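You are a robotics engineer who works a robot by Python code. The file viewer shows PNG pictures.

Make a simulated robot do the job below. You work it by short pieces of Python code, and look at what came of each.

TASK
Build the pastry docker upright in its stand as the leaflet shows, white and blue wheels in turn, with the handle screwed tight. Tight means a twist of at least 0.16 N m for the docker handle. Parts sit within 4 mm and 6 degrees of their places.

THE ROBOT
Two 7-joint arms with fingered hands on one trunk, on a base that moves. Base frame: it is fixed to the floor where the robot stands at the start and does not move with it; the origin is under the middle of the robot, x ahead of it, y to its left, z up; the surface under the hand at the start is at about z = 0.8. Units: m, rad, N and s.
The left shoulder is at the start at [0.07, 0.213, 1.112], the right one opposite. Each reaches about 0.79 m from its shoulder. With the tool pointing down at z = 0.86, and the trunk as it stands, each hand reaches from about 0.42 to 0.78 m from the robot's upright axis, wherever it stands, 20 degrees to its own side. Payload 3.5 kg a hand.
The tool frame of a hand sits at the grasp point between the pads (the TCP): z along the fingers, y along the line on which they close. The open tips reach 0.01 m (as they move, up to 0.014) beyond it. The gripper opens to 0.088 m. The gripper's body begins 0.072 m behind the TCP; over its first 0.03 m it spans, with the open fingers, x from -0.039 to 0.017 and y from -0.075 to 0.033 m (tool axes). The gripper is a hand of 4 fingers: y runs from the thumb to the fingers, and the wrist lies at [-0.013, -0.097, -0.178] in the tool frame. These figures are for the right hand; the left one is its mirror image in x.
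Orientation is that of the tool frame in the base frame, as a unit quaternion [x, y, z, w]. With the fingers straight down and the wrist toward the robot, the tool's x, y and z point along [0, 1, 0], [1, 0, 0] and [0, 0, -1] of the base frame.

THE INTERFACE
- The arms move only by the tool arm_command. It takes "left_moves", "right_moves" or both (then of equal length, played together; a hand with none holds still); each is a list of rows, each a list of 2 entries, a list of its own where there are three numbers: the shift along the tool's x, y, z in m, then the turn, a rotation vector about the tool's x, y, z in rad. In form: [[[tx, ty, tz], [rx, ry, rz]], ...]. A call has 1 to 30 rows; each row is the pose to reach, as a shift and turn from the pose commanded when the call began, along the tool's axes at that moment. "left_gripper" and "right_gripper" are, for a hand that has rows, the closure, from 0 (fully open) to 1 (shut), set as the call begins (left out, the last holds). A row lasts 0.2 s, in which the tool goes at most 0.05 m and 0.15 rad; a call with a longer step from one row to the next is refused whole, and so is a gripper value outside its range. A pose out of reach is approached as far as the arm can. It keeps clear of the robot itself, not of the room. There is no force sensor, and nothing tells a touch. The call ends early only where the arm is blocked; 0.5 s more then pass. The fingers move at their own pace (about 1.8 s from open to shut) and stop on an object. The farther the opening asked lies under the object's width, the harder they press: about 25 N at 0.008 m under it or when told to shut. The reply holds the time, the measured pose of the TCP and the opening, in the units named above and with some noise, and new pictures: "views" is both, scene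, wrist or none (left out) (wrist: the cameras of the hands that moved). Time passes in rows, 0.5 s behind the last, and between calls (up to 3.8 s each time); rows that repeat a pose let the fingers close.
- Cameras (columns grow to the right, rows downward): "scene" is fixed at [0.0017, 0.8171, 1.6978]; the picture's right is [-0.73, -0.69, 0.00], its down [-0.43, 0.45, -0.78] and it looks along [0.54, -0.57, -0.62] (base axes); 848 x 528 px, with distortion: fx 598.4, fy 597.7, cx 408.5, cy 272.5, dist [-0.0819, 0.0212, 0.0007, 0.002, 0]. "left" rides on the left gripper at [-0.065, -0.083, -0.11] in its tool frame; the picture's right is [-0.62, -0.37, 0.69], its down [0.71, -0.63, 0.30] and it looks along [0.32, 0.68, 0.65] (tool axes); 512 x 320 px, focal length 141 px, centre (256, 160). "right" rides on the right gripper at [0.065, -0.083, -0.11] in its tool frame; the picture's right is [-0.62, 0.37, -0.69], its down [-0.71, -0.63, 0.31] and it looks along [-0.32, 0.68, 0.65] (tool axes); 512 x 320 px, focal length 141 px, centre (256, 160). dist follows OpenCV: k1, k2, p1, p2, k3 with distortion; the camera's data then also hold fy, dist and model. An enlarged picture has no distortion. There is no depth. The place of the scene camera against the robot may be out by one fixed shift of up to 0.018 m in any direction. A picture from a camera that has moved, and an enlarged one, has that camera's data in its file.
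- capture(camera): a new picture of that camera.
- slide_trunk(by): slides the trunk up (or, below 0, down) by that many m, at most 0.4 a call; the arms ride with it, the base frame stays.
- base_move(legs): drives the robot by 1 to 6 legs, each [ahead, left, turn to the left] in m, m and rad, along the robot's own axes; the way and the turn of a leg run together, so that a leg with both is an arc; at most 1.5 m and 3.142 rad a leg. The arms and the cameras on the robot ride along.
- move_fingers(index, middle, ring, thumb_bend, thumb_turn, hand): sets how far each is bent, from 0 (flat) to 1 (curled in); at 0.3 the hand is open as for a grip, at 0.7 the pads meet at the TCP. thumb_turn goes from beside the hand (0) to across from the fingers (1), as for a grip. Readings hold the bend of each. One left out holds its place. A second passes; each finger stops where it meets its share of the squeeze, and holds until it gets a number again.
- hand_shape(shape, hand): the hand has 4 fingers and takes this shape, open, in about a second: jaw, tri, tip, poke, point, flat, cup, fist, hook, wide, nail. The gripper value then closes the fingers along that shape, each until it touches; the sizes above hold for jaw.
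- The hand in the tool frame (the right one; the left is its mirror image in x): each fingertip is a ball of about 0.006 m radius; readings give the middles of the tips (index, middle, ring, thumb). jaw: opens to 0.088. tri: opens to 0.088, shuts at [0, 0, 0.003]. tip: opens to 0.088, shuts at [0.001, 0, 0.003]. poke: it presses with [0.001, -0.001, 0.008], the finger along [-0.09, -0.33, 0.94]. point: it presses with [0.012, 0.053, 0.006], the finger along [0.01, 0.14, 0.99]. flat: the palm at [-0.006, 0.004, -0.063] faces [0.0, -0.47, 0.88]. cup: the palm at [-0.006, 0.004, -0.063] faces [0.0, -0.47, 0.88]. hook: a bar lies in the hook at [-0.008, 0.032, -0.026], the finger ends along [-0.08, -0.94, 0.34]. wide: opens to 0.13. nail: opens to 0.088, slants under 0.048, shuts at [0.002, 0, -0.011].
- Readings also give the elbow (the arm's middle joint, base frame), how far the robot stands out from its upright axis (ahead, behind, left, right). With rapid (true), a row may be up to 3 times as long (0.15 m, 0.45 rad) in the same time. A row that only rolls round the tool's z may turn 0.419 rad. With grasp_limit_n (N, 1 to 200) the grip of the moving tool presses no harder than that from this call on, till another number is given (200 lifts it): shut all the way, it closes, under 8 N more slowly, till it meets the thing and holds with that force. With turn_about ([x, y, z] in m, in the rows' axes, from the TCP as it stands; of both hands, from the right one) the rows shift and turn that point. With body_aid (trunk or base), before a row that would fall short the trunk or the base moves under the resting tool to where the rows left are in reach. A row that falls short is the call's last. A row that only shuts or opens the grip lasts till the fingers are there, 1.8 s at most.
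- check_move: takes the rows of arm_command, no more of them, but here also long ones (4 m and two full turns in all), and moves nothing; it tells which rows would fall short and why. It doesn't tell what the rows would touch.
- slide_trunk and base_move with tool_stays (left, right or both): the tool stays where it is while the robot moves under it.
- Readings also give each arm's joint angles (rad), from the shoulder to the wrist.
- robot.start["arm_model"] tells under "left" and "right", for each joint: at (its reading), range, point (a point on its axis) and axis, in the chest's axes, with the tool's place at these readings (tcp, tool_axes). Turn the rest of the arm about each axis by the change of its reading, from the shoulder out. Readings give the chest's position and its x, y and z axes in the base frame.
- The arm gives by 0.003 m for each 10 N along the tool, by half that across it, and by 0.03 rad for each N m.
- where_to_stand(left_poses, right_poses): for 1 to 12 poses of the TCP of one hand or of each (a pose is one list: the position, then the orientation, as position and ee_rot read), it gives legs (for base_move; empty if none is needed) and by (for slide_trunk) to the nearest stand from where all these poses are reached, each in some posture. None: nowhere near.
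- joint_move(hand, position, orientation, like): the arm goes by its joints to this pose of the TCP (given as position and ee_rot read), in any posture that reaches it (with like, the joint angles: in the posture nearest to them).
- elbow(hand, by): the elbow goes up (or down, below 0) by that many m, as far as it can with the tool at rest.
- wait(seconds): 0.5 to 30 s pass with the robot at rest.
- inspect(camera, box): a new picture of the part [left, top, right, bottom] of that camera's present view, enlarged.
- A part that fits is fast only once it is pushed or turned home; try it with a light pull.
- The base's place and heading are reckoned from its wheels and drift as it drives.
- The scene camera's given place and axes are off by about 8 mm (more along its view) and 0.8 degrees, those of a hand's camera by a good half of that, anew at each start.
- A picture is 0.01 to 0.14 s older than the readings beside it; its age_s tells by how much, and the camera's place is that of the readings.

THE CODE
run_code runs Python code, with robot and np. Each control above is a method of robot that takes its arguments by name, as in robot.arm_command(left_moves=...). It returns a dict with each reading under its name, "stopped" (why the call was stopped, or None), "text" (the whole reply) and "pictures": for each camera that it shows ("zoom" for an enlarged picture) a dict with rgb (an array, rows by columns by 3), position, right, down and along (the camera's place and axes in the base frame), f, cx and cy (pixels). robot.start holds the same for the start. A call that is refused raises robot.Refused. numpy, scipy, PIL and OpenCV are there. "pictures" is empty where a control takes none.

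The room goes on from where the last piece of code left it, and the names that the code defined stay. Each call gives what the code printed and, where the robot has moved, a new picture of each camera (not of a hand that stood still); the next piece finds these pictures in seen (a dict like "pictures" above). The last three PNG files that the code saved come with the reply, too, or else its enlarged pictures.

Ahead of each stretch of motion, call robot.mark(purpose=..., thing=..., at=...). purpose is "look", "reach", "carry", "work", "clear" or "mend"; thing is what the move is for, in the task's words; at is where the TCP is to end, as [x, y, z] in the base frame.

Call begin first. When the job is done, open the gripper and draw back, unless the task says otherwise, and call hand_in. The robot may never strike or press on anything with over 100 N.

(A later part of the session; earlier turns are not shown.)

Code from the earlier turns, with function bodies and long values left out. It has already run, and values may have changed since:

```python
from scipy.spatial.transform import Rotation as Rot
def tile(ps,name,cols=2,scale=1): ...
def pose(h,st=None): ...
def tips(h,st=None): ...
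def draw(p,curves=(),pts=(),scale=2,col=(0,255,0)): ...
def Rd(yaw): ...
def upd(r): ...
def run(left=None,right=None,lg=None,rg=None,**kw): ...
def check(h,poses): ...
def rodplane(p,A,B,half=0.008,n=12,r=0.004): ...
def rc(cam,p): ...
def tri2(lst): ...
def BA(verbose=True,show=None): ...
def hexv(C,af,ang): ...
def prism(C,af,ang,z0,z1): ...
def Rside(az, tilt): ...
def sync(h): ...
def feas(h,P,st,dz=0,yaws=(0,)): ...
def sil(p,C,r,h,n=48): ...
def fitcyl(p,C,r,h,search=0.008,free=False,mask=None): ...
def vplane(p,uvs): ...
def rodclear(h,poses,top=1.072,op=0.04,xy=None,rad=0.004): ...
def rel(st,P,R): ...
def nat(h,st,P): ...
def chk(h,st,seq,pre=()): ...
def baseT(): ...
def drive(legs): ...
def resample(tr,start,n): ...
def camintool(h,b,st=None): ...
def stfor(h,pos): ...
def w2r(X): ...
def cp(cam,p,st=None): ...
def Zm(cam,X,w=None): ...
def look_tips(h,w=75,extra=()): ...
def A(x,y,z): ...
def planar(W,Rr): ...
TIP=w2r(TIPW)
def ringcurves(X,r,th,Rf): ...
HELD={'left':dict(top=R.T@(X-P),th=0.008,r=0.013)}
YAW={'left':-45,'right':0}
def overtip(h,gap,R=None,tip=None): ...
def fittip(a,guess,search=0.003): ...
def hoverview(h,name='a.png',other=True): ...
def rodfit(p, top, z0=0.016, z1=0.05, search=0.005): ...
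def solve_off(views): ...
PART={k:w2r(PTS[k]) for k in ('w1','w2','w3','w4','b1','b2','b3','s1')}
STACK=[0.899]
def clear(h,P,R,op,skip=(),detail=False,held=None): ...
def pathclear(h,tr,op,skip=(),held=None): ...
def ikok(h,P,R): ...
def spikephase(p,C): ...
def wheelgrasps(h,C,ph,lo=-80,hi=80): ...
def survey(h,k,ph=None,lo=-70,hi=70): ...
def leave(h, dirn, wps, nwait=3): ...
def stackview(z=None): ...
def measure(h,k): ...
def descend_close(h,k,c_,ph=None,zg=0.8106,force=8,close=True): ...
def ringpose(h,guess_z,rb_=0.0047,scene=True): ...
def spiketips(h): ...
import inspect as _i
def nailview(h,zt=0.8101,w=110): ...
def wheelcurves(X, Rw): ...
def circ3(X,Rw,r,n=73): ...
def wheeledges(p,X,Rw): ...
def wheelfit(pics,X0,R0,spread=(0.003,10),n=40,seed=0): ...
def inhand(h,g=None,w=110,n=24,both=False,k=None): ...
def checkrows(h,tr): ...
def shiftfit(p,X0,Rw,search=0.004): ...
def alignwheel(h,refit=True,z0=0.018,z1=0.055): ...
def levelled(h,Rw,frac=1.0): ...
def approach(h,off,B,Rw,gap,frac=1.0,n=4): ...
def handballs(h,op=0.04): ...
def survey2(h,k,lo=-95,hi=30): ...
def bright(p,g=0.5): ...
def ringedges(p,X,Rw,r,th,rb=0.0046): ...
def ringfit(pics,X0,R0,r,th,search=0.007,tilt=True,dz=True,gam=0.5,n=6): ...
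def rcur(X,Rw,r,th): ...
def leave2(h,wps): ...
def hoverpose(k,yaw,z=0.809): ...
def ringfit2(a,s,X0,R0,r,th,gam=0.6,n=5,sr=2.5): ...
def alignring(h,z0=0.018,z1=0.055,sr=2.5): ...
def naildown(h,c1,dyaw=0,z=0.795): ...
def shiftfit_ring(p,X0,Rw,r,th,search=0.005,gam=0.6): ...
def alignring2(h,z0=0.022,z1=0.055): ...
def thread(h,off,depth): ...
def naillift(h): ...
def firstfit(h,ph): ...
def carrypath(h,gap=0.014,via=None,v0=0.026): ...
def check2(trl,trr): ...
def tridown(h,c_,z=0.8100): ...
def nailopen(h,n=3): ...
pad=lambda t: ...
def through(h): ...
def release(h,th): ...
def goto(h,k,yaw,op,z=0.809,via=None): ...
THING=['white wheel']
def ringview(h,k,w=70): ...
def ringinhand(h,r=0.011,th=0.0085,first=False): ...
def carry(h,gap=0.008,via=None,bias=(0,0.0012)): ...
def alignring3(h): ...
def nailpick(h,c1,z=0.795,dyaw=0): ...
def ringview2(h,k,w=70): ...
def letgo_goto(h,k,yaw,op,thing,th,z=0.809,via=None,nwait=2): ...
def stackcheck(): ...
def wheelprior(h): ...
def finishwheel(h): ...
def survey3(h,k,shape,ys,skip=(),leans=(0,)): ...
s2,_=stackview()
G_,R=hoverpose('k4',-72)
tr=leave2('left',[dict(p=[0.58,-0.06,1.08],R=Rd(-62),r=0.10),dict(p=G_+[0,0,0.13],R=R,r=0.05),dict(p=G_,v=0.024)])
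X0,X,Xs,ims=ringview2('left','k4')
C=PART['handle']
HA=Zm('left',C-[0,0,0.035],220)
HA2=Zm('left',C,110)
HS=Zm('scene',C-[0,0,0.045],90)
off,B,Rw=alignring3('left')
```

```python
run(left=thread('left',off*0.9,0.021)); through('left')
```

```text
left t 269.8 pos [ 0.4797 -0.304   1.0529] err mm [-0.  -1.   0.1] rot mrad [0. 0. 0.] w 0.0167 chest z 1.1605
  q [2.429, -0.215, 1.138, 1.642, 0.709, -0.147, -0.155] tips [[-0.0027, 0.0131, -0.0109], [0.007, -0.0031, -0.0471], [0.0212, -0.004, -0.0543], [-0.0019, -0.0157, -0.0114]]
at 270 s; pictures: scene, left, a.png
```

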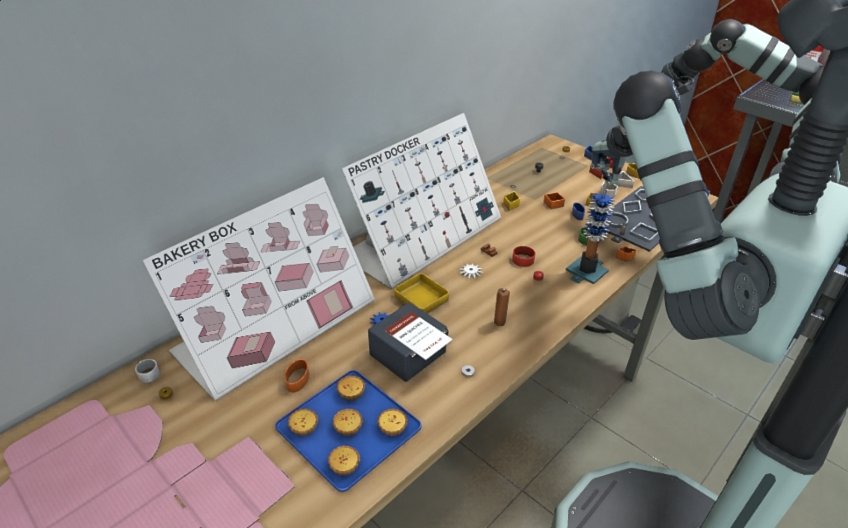

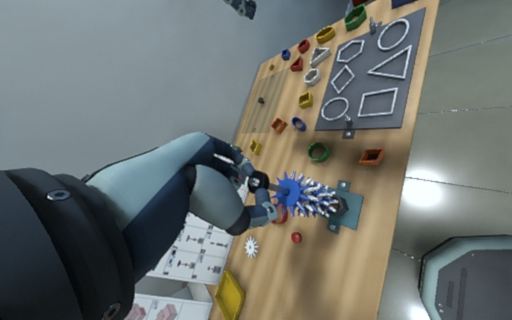

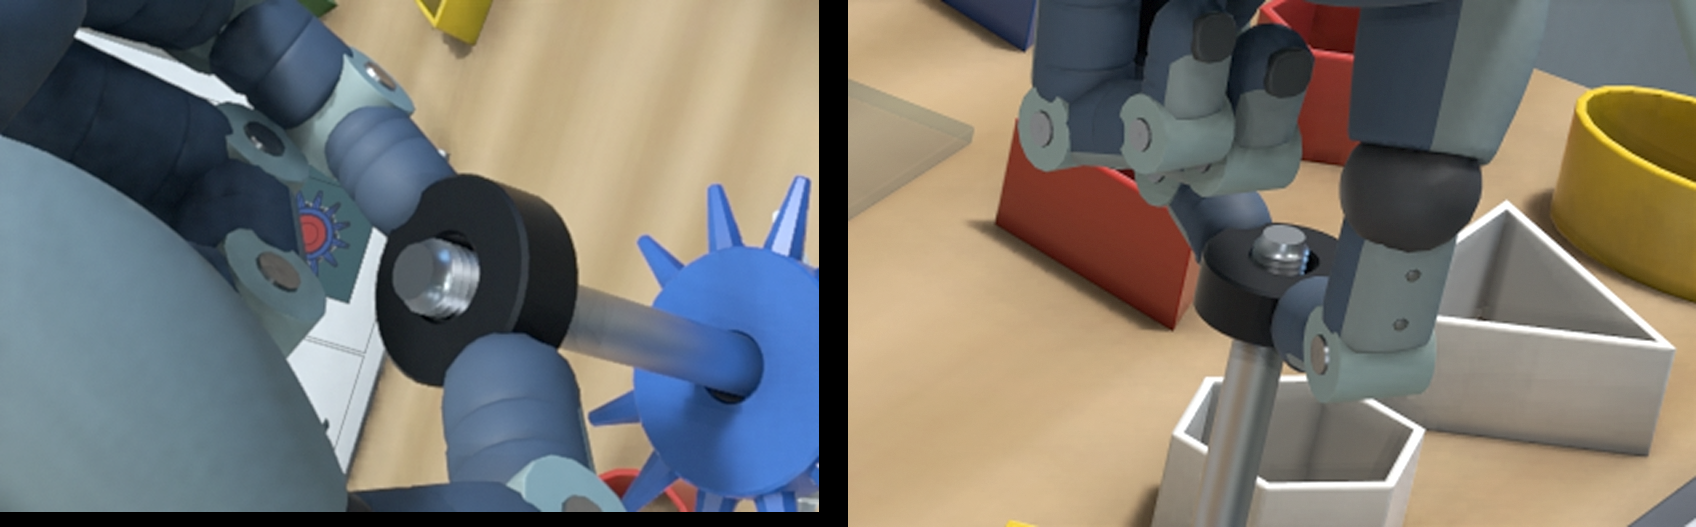

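```python
letgo_goto('left','w3',-14.4,0.051,'white wheel',0.0085)
c1,ph,ims=nailview('left'); tile(ims+[stackcheck()],'a.png'); print(STACK)
```

```text
16 ((np.float64(49.9), 'leaflet'), 12) every row is in reach
left t 275.0 pos [ 0.6808 -0.1093  0.8094] err mm [-1.4 -1.   0.4] rot mrad [ 2.5 -3.2 -2.5] w 0.0508 chest z 1.1624
  q [1.709, -0.016, 0.667, 1.131, 0.449, 0.101, -0.466] tips [[-0.0002, 0.03, -0.0089], [0.0076, -0.0029, -0.0397], [0.0215, -0.0059, -0.0469], [0.0005, -0.032, -0.0097]]
wheel centre - middle of tips (tool mm) [-0.2 -0.7  8.6] score 16.4 gap - pinch line deg 1.6 tips z [0.8184 0.819 ]
[1.0174999999999998]
at 275 s; pictures: scene, left, a.png
```

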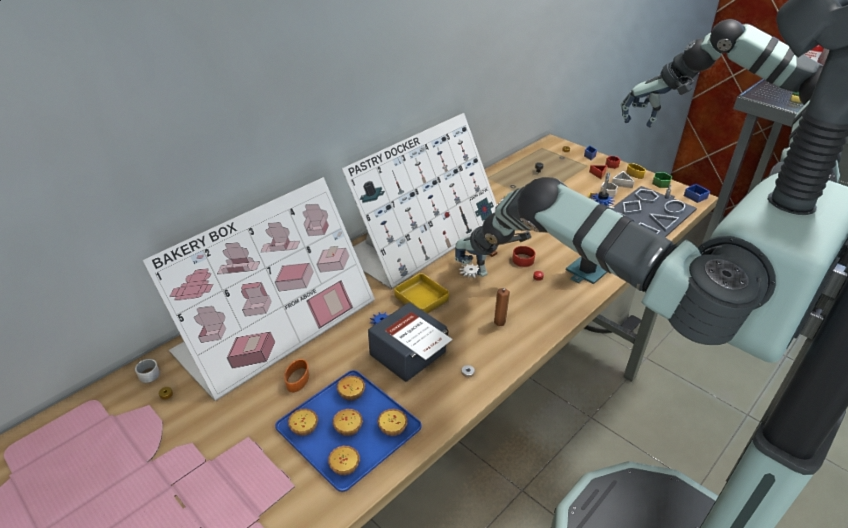

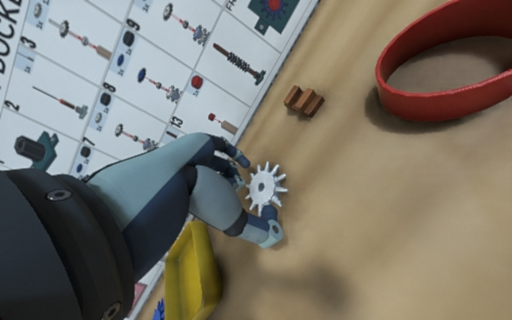

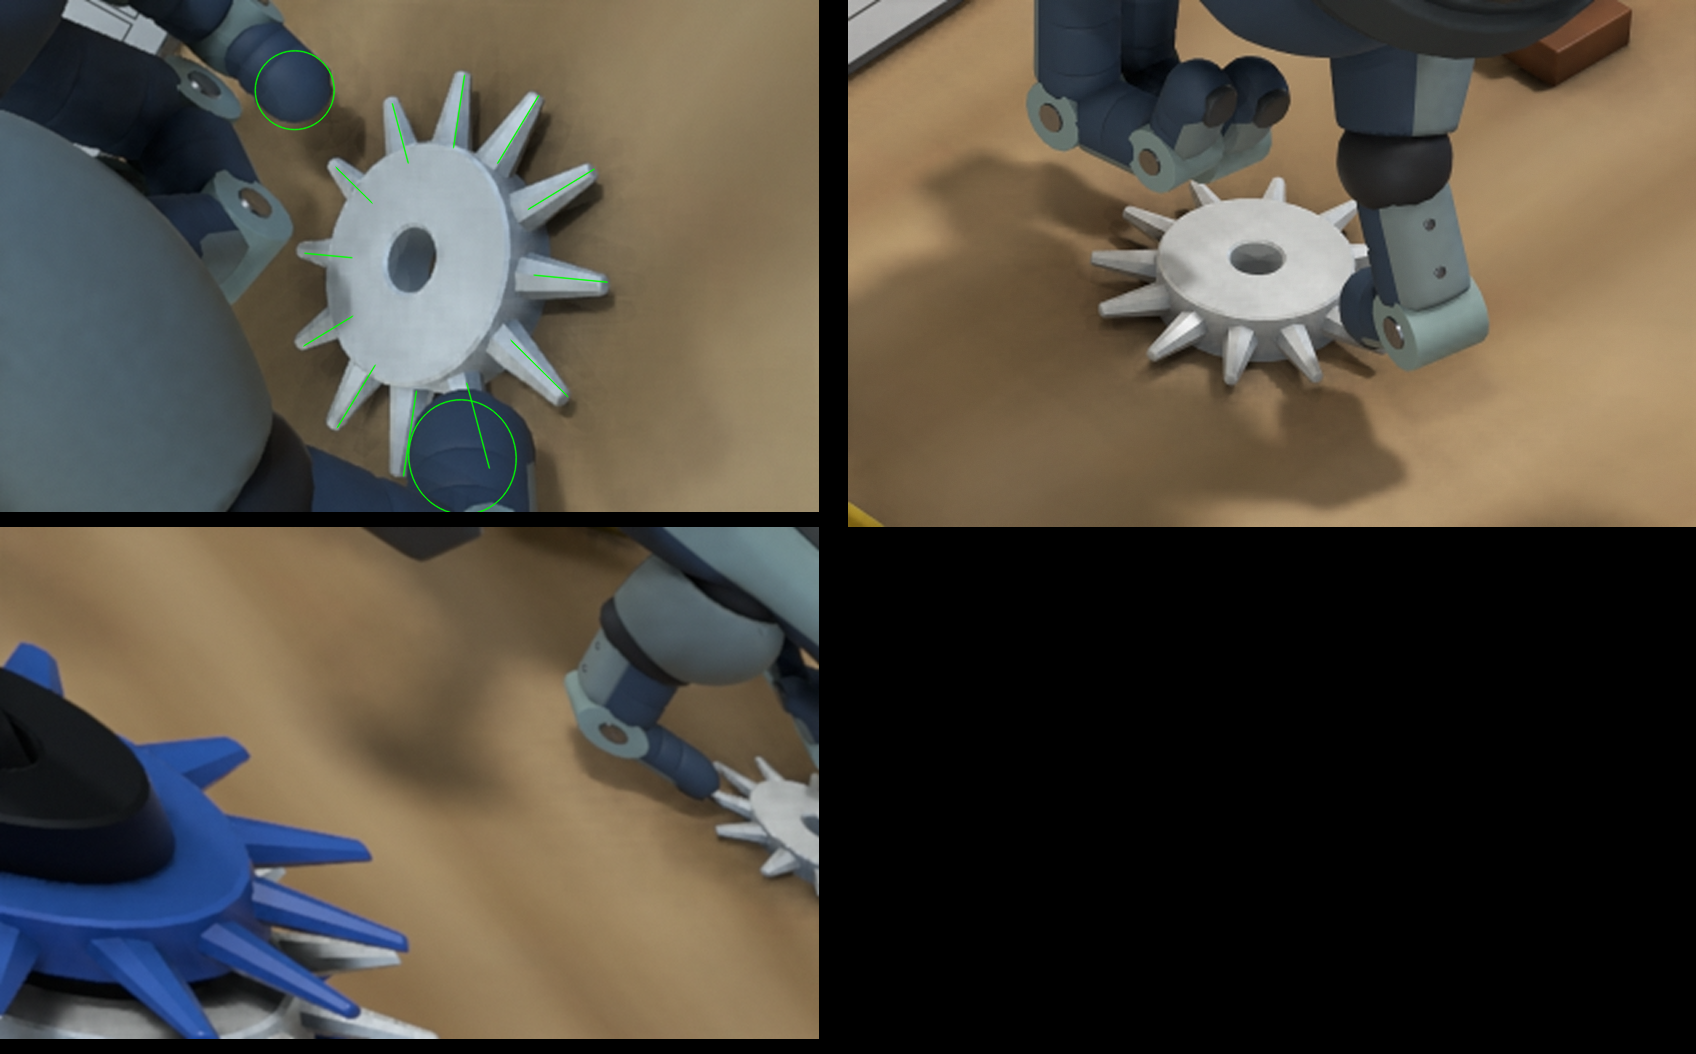

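```python
nailpick('left',c1,dyaw=1.0)
a,X,Rw=firstfit('left',ph)
tile([draw(a,wheelcurves(X,Rw),[],1.6)],'a.png',1)
```

```text
left t 276.1 pos [ 0.6811 -0.1085  0.7971] err mm [-0.4 -0.2  2.1] rot mrad [ 5.3 -3.5 -2.7] w 0.0504 chest z 1.1625
  q [1.679, -0.028, 0.658, 1.105, 0.447, 0.115, -0.457] tips [[-0.0002, 0.03, -0.0089], [0.0076, -0.0029, -0.0397], [0.0215, -0.0059, -0.0469], [0.0005, -0.032, -0.0097]]
left t 277.7 pos [ 0.6808 -0.109   0.797 ] err mm [-0.7 -0.7  2. ] rot mrad [ 4.4  0.9 -7.1] w 0.0332 chest z 1.1625
  q [1.679, -0.028, 0.66, 1.105, 0.447, 0.112, -0.457] tips [[-0.001, 0.0221, -0.0095], [0.0076, -0.0029, -0.0397], [0.0215, -0.0059, -0.0469], [-0.0009, -0.025, -0.0107]]
tips z [0.8065 0.8077]
left t 279.4 pos [ 0.6814 -0.1079  0.8364] err mm [-0.1  0.4  1.4] rot mrad [ 4.7  3.7 -7.1] w 0.0263 chest z 1.1624
  q [1.78, -0.005, 0.682, 1.187, 0.489, 0.086, -0.433] tips [[-0.0014, 0.0164, -0.0071], [0.0076, -0.0029, -0.0397], [0.0215, -0.0059, -0.0469], [-0.0012, -0.0282, -0.0094]]
left top in tool mm [-1.6 -4.4 -9.8] axis [ 0.061  0.002 -0.998] score [np.float64(7.96), np.float64(7.96), np.float64(7.96)]
at 279 s; pictures: scene, left, a.png
```

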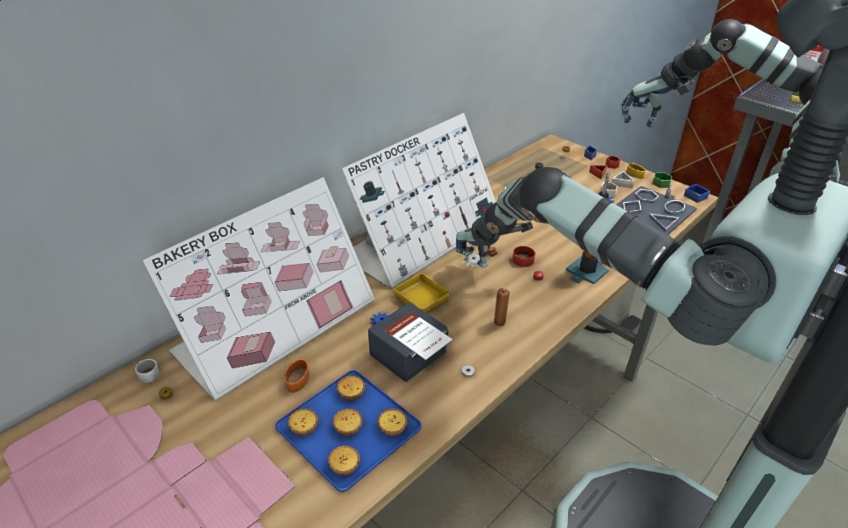

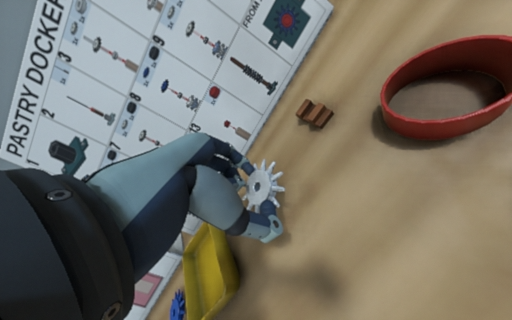

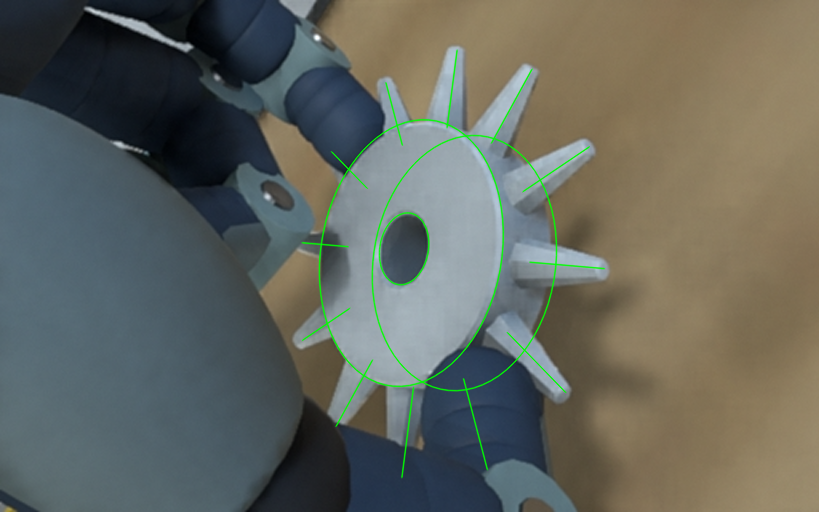

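```python
del PART['w3']
wheelprior('left'); YAW['left']=-42
carry('left',via=[0.675,-0.112,0.94],bias=(-0.0008,0.0015))
off,B,Rw=alignwheel('left',z0=0.02,z1=0.046)
```

```text
17 ((np.float64(18.1), 'rod'), 13) every row is in reach
left t 283.1 pos [ 0.4837 -0.3111  1.0816] err mm [ 0.3 -1.   0.9] rot mrad [ 1.2  4.1 -3.5] w 0.0218 chest z 1.1615
  q [2.433, -0.199, 1.166, 1.545, 0.703, -0.271, -0.319] tips [[-0.0016, 0.0163, -0.0062], [0.0076, -0.0021, -0.0477], [0.0212, -0.004, -0.0534], [-0.0024, -0.0281, -0.0087]]
left top in tool mm [-1.2 -4.3 -7.7] axis [ 0.054 -0.008 -0.999] score [np.float64(8.43), np.float64(8.43), np.float64(8.43)]
scene shift [-0.2 -0.1] 7.14
rod hand -0.15 (0.008, 40) scene 0.25 (0.0078000000000000005, 40)
sideways mm [-1.95  1.05] dirs [[0.0, 1.0], [0.92, 0.39]]
bore bottom - shaft mm [ 1.97 -1.95] gap 8.5 axis [0.039 0.019 0.999]
at 283 s; pictures: scene, left, a.png
```

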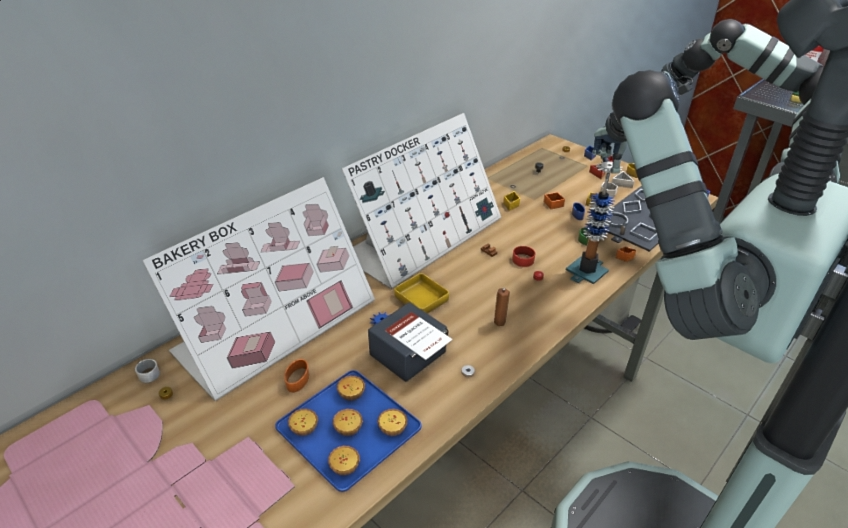

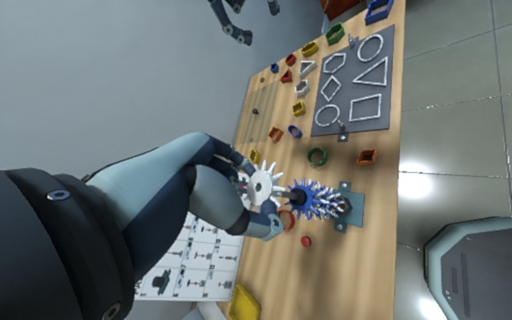

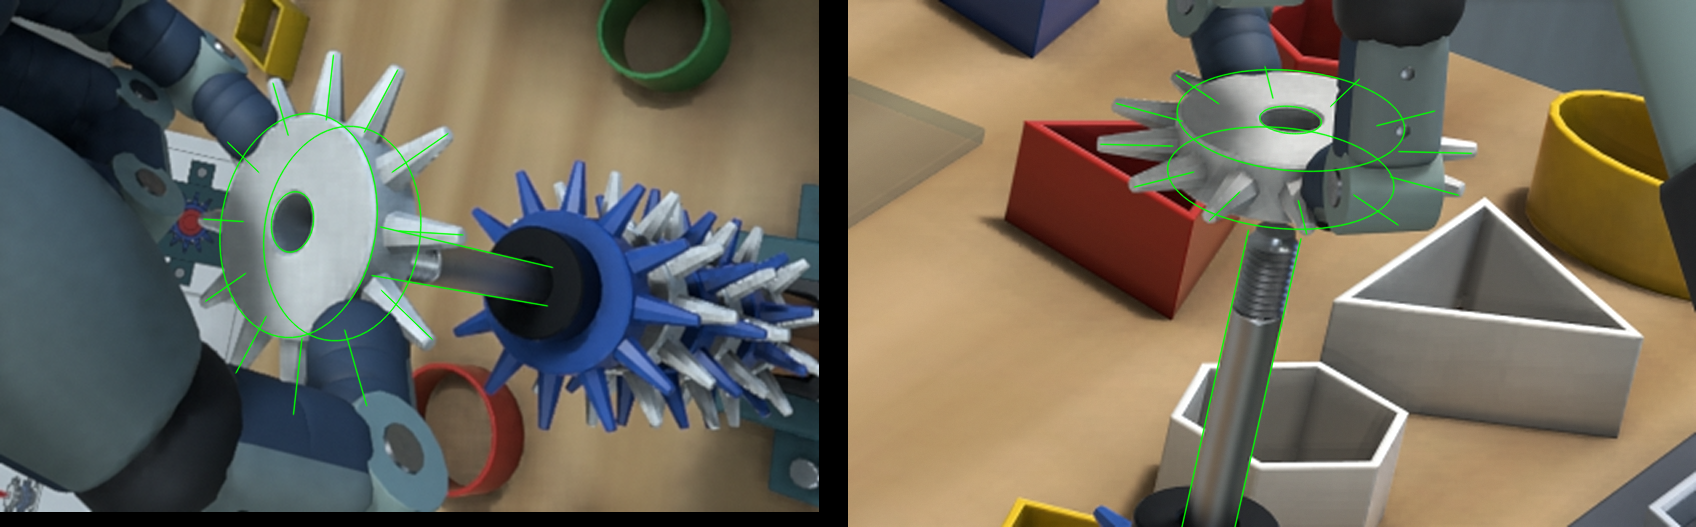

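```python
run(left=approach('left',off*0.9,B,Rw,0.0015))
off,B,Rw=alignwheel('left',z0=0.02,z1=0.046)
def stacktop(h,r,th,z,w=90):
    X0=np.array([TIP[0],TIP[1],z]); a=Zm(h,X0,w); X,u,s_=shiftfit_ring(a,X0,np.eye(3),r,th,0.005); print('stack top seen shifted',u,s_); return draw(bright(a,0.7),rcur(X,np.eye(3),r,th),[],1.6)
tile([stacktop('left',0.011,0.0085,1.019)],'b.png',1)
```

```text
left t 283.8 pos [ 0.4809 -0.3077  1.0738] err mm [-0.6  0.6 -0.1] rot mrad [ 3.   6.8 -3.9] w 0.0218 chest z 1.1615
  q [2.445, -0.211, 1.159, 1.58, 0.71, -0.222, -0.307] tips [[-0.0013, 0.0152, -0.0076], [0.0076, -0.0021, -0.0477], [0.0212, -0.004, -0.0534], [-0.0024, -0.0281, -0.0087]]
left top in tool mm [-1.1 -4.3 -7.7] axis [ 0.055 -0.003 -0.998] score [np.float64(8.74), np.float64(8.74), np.float64(8.74)]
scene shift [-0.6  2.2] 7.18
rod hand 2.45 (0.0078000000000000005, 40) scene 0.25 (0.0078000000000000005, 40)
sideways mm [-1.09  0.25] dirs [[-0.01, 1.0], [0.92, 0.39]]
bore bottom - shaft mm [ 0.73 -1.08] gap 0.5 axis [ 0.008 -0.004  1.   ]
stack top seen shifted [-2.2 -2. ] 6.05
at 284 s; pictures: scene, left, a.png, b.png
```

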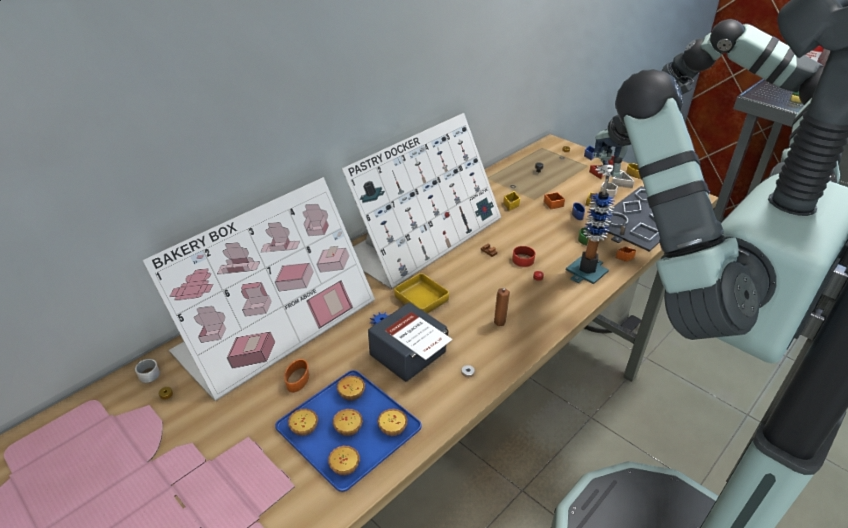

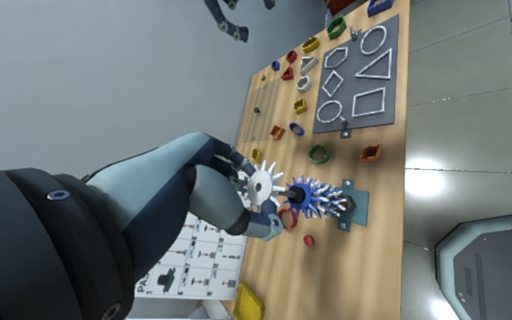

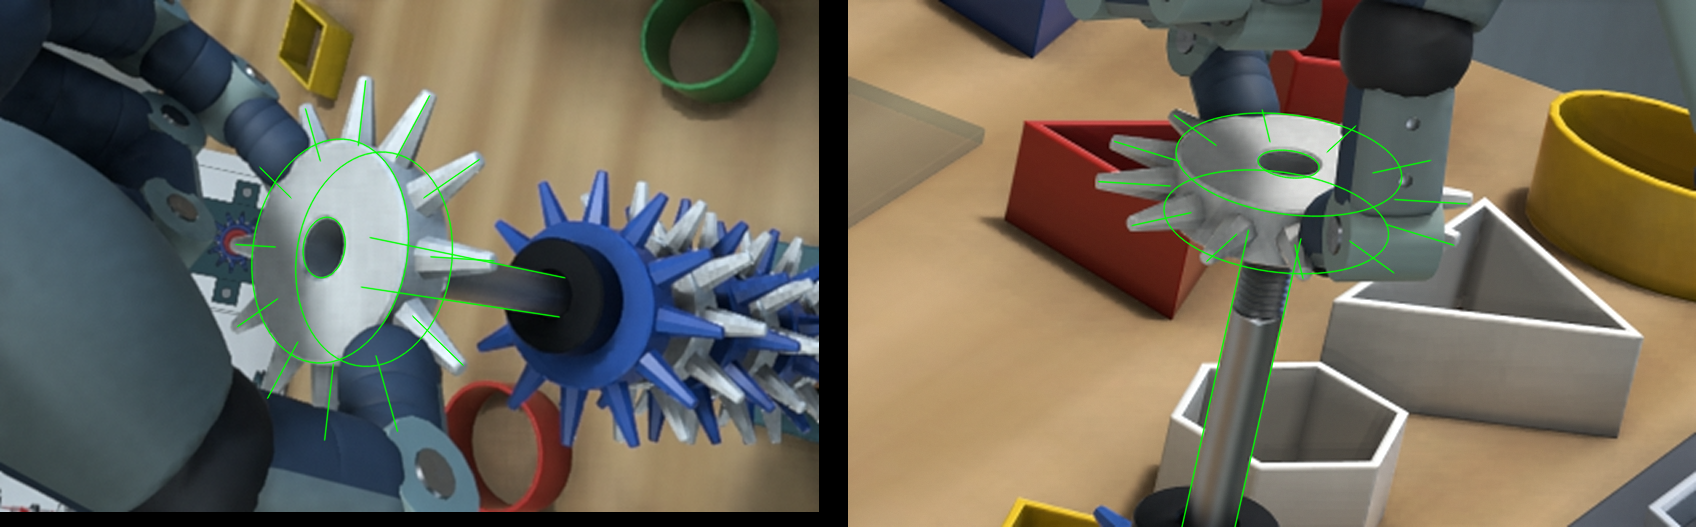

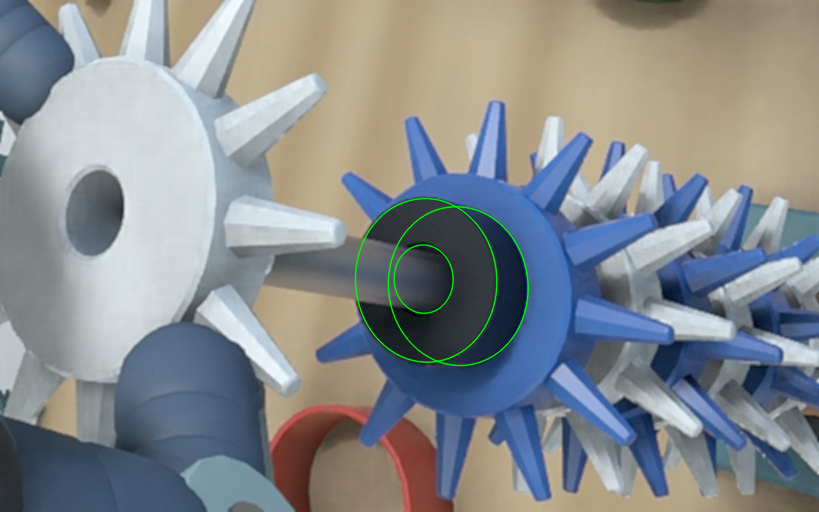

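```python
run(left=thread('left',off*0.8,0.0145)); through('left')
def leanpose(C,yaw,lean,z):
    R=Rd(yaw)@Rot.from_rotvec([0,np.radians(lean),0]).as_matrix(); M=np.array([C[0],C[1],z+0.0105])
    return M-R@[-0.001,0,-0.0105],R
C=PART['k5']
for yaw in (-30,-20,-10,0,10):
    for lean in (10,15,20,-15):
        G_,R=leanpose(C,yaw,lean,0.7955); cl_=min(clear('left',G_+[0,0,dz],R,0.034,('k5',)) for dz in (0,0.015,0.03,0.06))
        print(yaw,lean,float(cl_[0]),cl_[1],ikok('left',G_,R),'z axis',np.round(R[:,2],2))
```

```text
left t 285.4 pos [ 0.4794 -0.3081  1.0582] err mm [-1.5 -0.6 -1.2] rot mrad [ 3.   6.8 -3.9] w 0.0218 chest z 1.1615
  q [2.423, -0.218, 1.147, 1.602, 0.7, -0.183, -0.295] tips [[-0.0013, 0.0152, -0.0076], [0.0076, -0.0021, -0.0477], [0.0212, -0.004, -0.0534], [-0.0024, -0.0281, -0.0087]]
-30 10 4.0 disp 0.2 z axis [ 0.09  0.15 -0.98]
-30 15 4.7 disp 0.2 z axis [ 0.13  0.22 -0.97]
-30 20 5.1 disp 0.2 z axis [ 0.17  0.3  -0.94]
-30 -15 -16.7 disp 0.1 z axis [-0.13 -0.22 -0.97]
-20 10 7.4 disp 0.2 z axis [ 0.06  0.16 -0.98]
-20 15 11.4 disp 0.2 z axis [ 0.09  0.24 -0.97]
-20 20 11.8 disp 0.2 z axis [ 0.12  0.32 -0.94]
-20 -15 -17.6 disp 0.1 z axis [-0.09 -0.24 -0.97]
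-10 10 7.3 disp 0.1 z axis [ 0.03  0.17 -0.98]
-10 15 9.7 tray 0.1 z axis [ 0.04  0.25 -0.97]
-10 20 9.8 tray 0.1 z axis [ 0.06  0.34 -0.94]
-10 -15 -21.4 disp 0.2 z axis [-0.04 -0.25 -0.97]
0 10 2.2 handle 0.1 z axis [ 0.    0.17 -0.98]
0 15 -3.4 handle 0.1 z axis [ 0.    0.26 -0.97]
0 20 -7.1 handle 0.1 z axis [ 0.    0.34 -0.94]
0 -15 -24.1 disp 0.2 z axis [ 0.   -0.26 -0.97]
10 10 -17.1 handle 0.1 z axis [-0.03  0.17 -0.98]
10 15 -24.9 handle 0.1 z axis [-0.04  0.25 -0.97]
10 20 -27.4 handle 0.1 z axis [-0.06  0.34 -0.94]
10 -15 -24.8 disp 0.2 z axis [ 0.04 -0.25 -0.97]
at 285 s; pictures: scene, left, a.png
```

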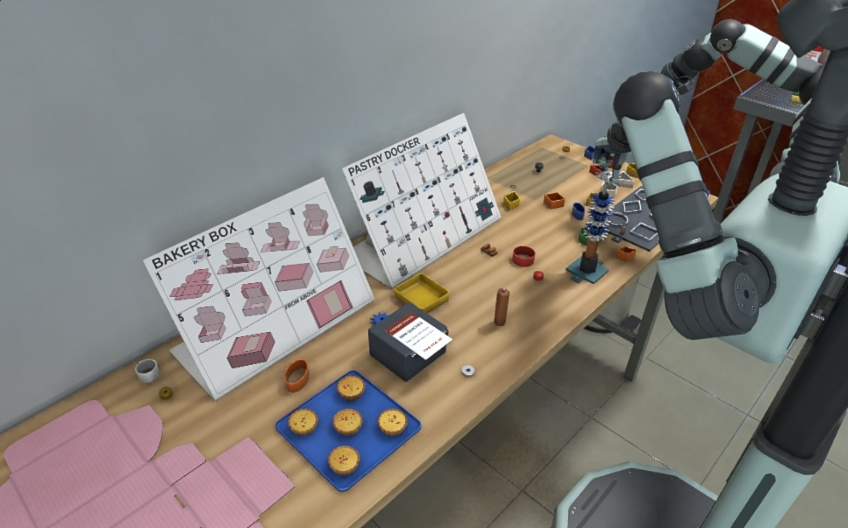

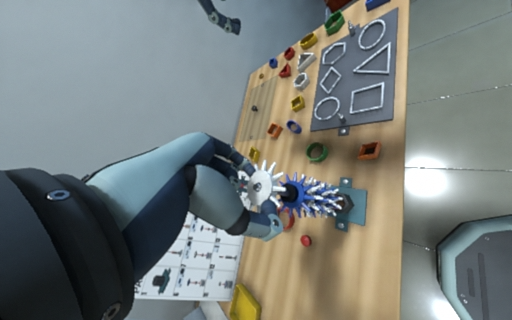

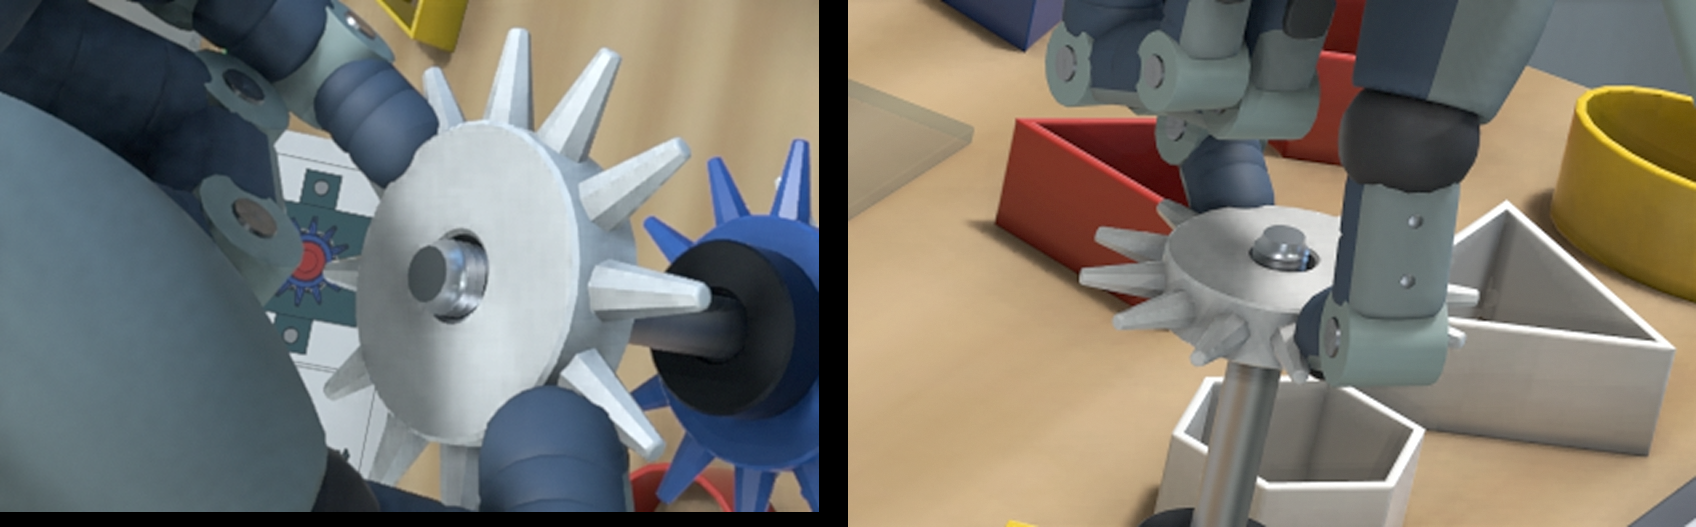

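```python
release('left',0.010)
s2,_=stackview()
THING[0]='spacer'; sync('left'); G_,R=leanpose(PART['k5'],-19,15,0.810)
tr=leave2('left',[dict(p=[0.56,0.0,1.08],r=0.10),dict(p=G_+[-0.002,-0.012,0.13],R=R,r=0.05),dict(p=G_,v=0.022)])
print([(float(c[0]),c[1]) for c in (clear('left',p,R_,0.034,('k5',)) for p,R_ in tr[3:])], checkrows('left',tr))
assert pathclear('left',tr[3:],0.034,('k5',))[0][0]>8 and checkrows('left',tr).startswith('every')
robot.mark(purpose='reach',thing='spacer',at=tr[-1][0].tolist())
run(left=tr,lg=0.62)
X0,X,Xs,ims=ringview2('left','k5'); s3=Zm('scene',pose('left')[0]+[0,0,0.05],130); tile([ims[0],s3,s2],'a.png')
```

```text
left t 286.4 pos [ 0.4772 -0.3054  1.0583] err mm [-1.8  0.3 -1.1] rot mrad [ 3.   6.8 -3.9] w 0.0564 chest z 1.1615
  q [2.426, -0.213, 1.15, 1.618, 0.702, -0.176, -0.29] tips [[0.0002, 0.0343, -0.0063], [0.0067, -0.0031, -0.0397], [0.0216, -0.0056, -0.0456], [-0.0002, -0.0363, -0.0057]]
[(54.4, 'rod'), (87.4, 'rod'), (123.3, 'stack'), (158.1, 'stack'), (194.1, 'handle'), (181.2, 'handle'), (164.2, 'handle'), (143.4, 'handle'), (121.8, 'handle'), (104.1, 'disp'), (71.1, 'disp'), (45.4, 'disp'), (26.9, 'disp'), (16.5, 'disp'), (14.5, 'disp'), (12.8, 'disp'), (12.1, 'disp')] every row is in reach
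left fingertips at the last pose, as now bent (base frame): [[0.626, 0.089, 0.817], [0.589, 0.1, 0.852], [0.59, 0.112, 0.861], [0.56, 0.112, 0.818]]
left t 290.7 pos [0.5917 0.1034 0.8117] err mm [0.3 0.5 1.1] rot mrad [ 2.  3. -9.] w 0.0333 chest z 1.161
  q [1.918, 0.552, 0.511, 1.808, 0.363, 0.513, -0.908] tips [[-0.0006, 0.0226, -0.0116], [0.0068, -0.0034, -0.0392], [0.0216, -0.0056, -0.0456], [-0.0017, -0.0223, -0.0116]]
[(-5, np.float64(5.42)), (-4, np.float64(5.88)), (-3, np.float64(6.29)), (-2, np.float64(6.6)), (-1, np.float64(6.9)), (0, np.float64(7.02)), (1, np.float64(7.05)), (2, np.float64(7.01)), (3, np.float64(6.8)), (4, np.float64(6.44)), (5, np.float64(5.96))]
plane [-3.2 -2.4 13.4] size [-3.8 -3.3 12.3] scene [-4.2 -3.2 13.2] [3.08, 3.08]
at 291 s; pictures: scene, left, a.png
```

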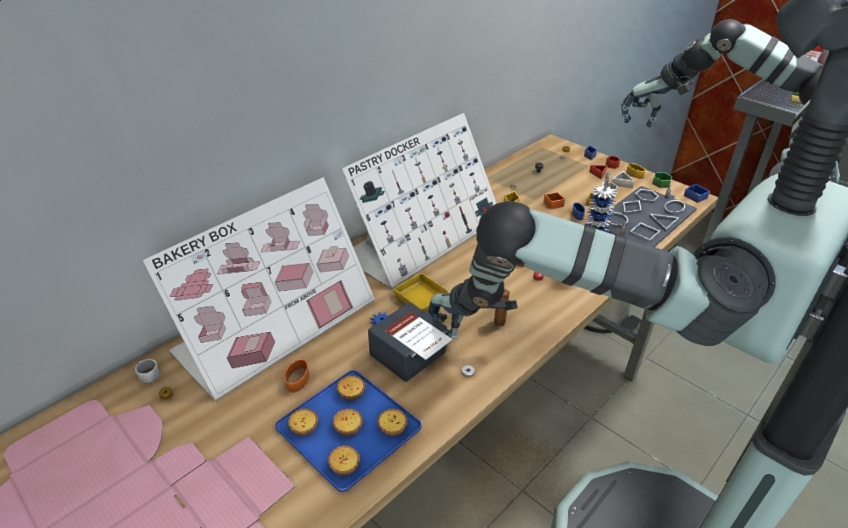

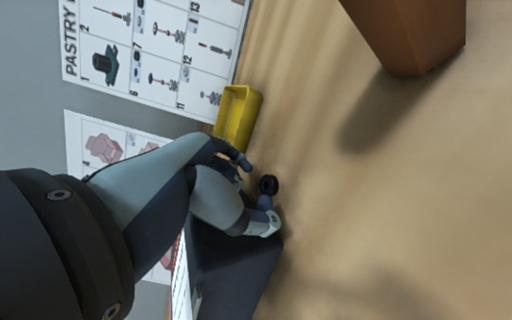

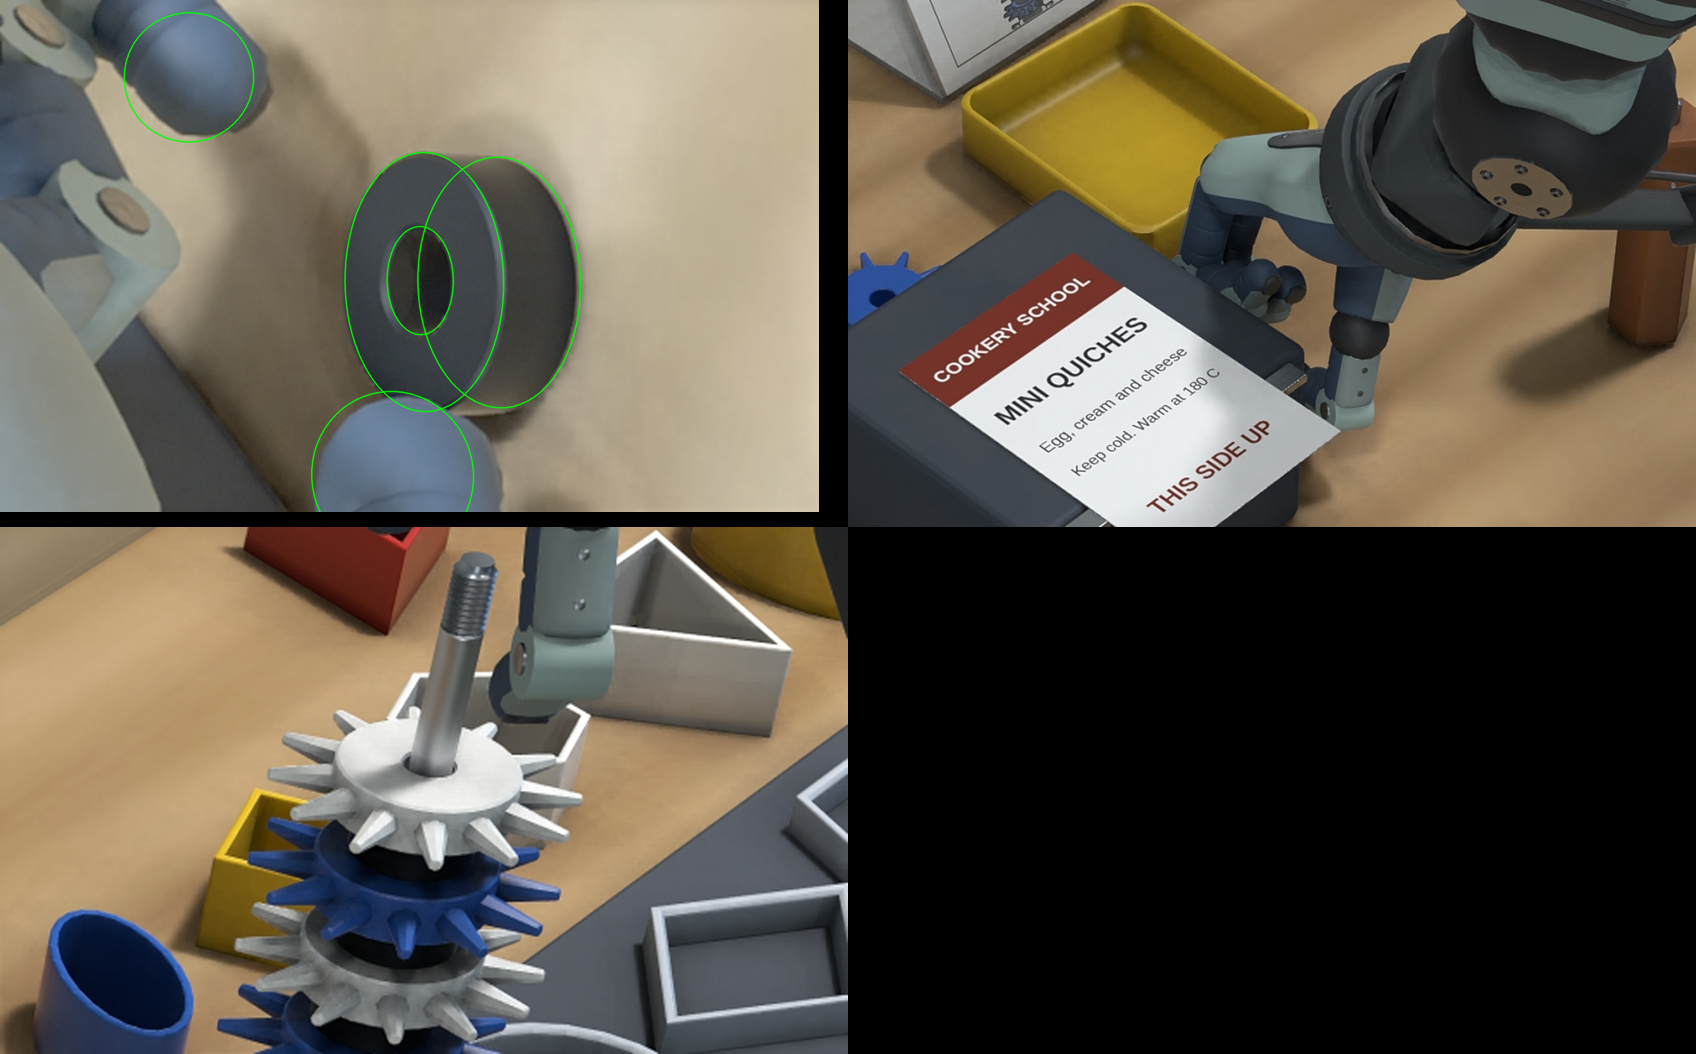

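```python
nailpick('left',X0,z=0.796)
def ringinhand_up(h,r=0.011,th=0.0085):
    P,R=pose(h); T=tips(h); M=(T[0]+T[3])/2
    HELD[h]=dict(top=R.T@(M+[0,0,0.003]-P),Rw=R.T,th=th,r=r); g=M+[0,0,0.003]
    a=Zm(h,g,60); X,Rw,sc_=ringfit([a],g,np.eye(3),r,th,0.004,n=6)
    HELD[h].update(top=R.T@(X-P),Rw=R.T@Rw); print('top in tool',np.round(HELD[h]['top']*1e3,1),'axis in tool',np.round(HELD[h]['Rw'][:,2],3),'in base',np.round(Rw[:,2],3),sc_)
    s=Zm('scene',X,40)
    return [draw(bright(a,0.6),rcur(X,Rw,r,th),[],1.6),draw(bright(s,0.7),rcur(X,Rw,r,th),[],1)]
tile(ringinhand_up('left'),'a.png')
```

```text
left t 292.0 pos [0.592  0.1029 0.7969] err mm [ 2.7 -1.2  0.9] rot mrad [-0.8  3.4 -9.1] w 0.0333 chest z 1.161
  q [1.88, 0.545, 0.501, 1.787, 0.328, 0.531, -0.922] tips [[-0.0006, 0.0226, -0.0116], [0.0068, -0.0034, -0.0392], [0.0216, -0.0056, -0.0456], [-0.0009, -0.0243, -0.0114]]
left t 293.6 pos [0.5919 0.103  0.7971] err mm [ 2.6 -1.1  1.1] rot mrad [ 2.  3. -9.] w 0.0169 chest z 1.161
  q [1.88, 0.546, 0.501, 1.787, 0.328, 0.529, -0.922] tips [[-0.0016, 0.0134, -0.0096], [0.008, -0.0038, -0.0436], [0.0204, -0.0059, -0.0502], [-0.0023, -0.0179, -0.0109]]
tips z [0.8059 0.8071]
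left t 295.3 pos [0.5912 0.1036 0.8377] err mm [ 1.9 -0.5  1.7] rot mrad [ 2.  3. -9.] w 0.017 chest z 1.1614
  q [1.991, 0.578, 0.527, 1.861, 0.422, 0.49, -0.89] tips [[-0.0022, 0.0142, -0.0101], [0.0069, -0.0034, -0.0451], [0.0207, -0.0043, -0.0509], [-0.0023, -0.0179, -0.0109]]
top in tool [ -1.6  -2.3 -13.3] axis in tool [ 0.266  0.037 -0.963] in base [ 0.04  -0.007  0.999] [6.51, 6.51, 6.51]
at 295 s; pictures: scene, left, a.png
```

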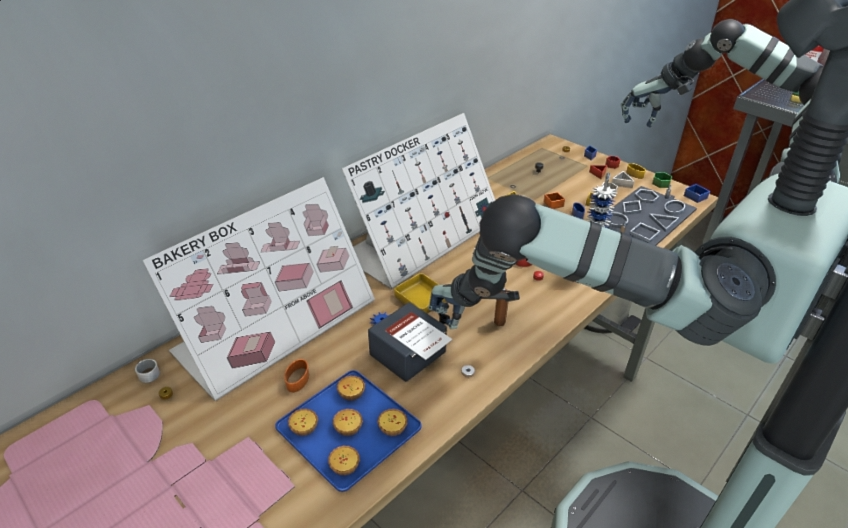

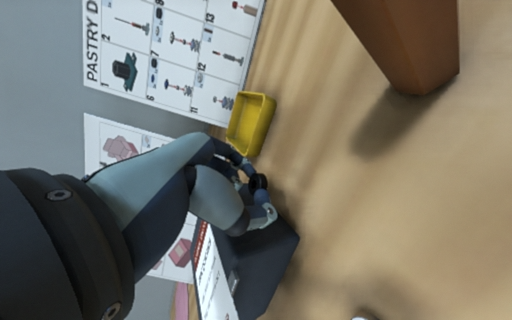

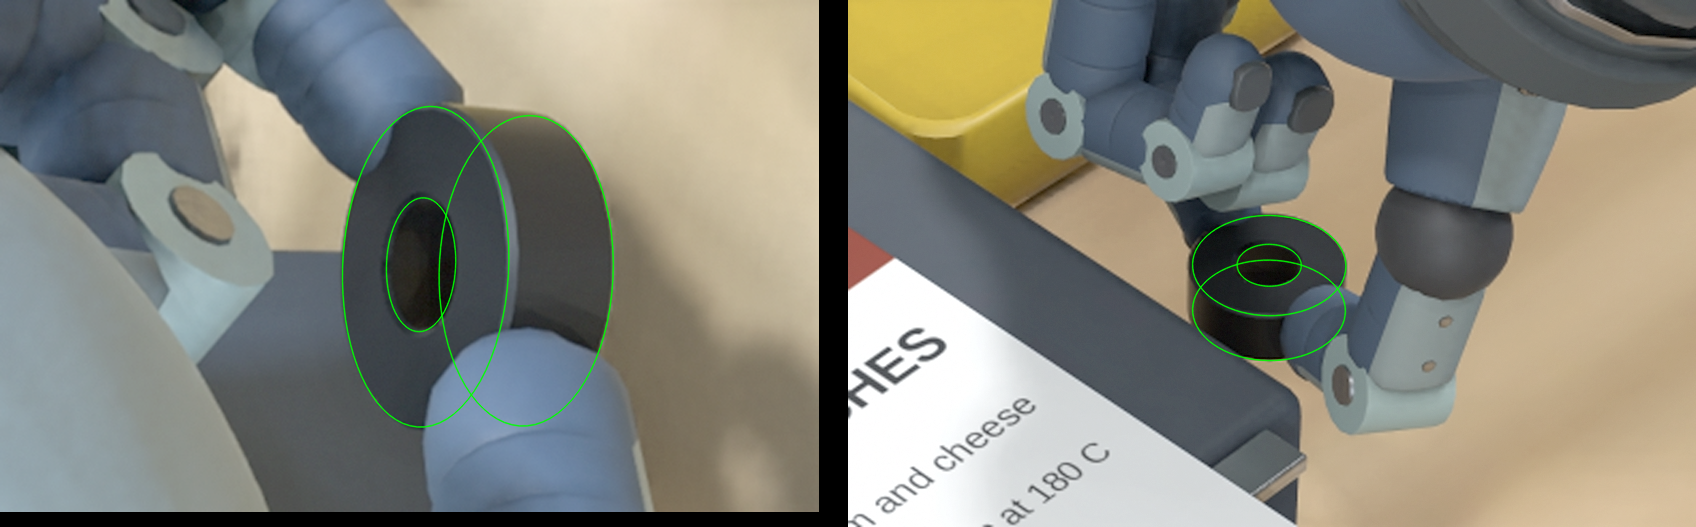

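```python
del PART['k5']
YAW['left']=-42
carry('left',via=[0.588,0.09,0.96],bias=(-0.0012,0.0015))
ringinhand('left'); off,B,Rw=alignring2('left',z0=0.018,z1=0.038)
```

```text
20 ((np.float64(12.7), 'disp'), 0) every row is in reach
left t 300.1 pos [ 0.4795 -0.3035  1.0741] err mm [-2.1  0.5 -1. ] rot mrad [-0.7  1.2 -2.5] w 0.0172 chest z 1.1628
  q [2.367, -0.267, 1.333, 1.573, 1.045, -0.031, -0.429] tips [[-0.0017, 0.0122, -0.0092], [0.0069, -0.0034, -0.0451], [0.0207, -0.0043, -0.0509], [-0.0024, -0.0171, -0.0129]]
top in tool [ -1.5  -2.3 -13.4] axis [ 0.278  0.024 -0.96 ] [7.27, 7.27, 7.27]
hand shift [0.1 0. ] 6.68 scene shift [-2.6 -0.9] 5.75
rod hand 1.1 (0.0079, 40) scene 0.2 (0.0078000000000000005, 40)
sideways mm [0.94 0.12] dirs [[-0.06, 1.0], [0.92, 0.39]]
bore bottom - shaft mm [-0.26  0.93] gap by readings 7.2 by scene 6.2 axis [0.003 0.02  1.   ]
at 300 s; pictures: scene, left, a.png
```

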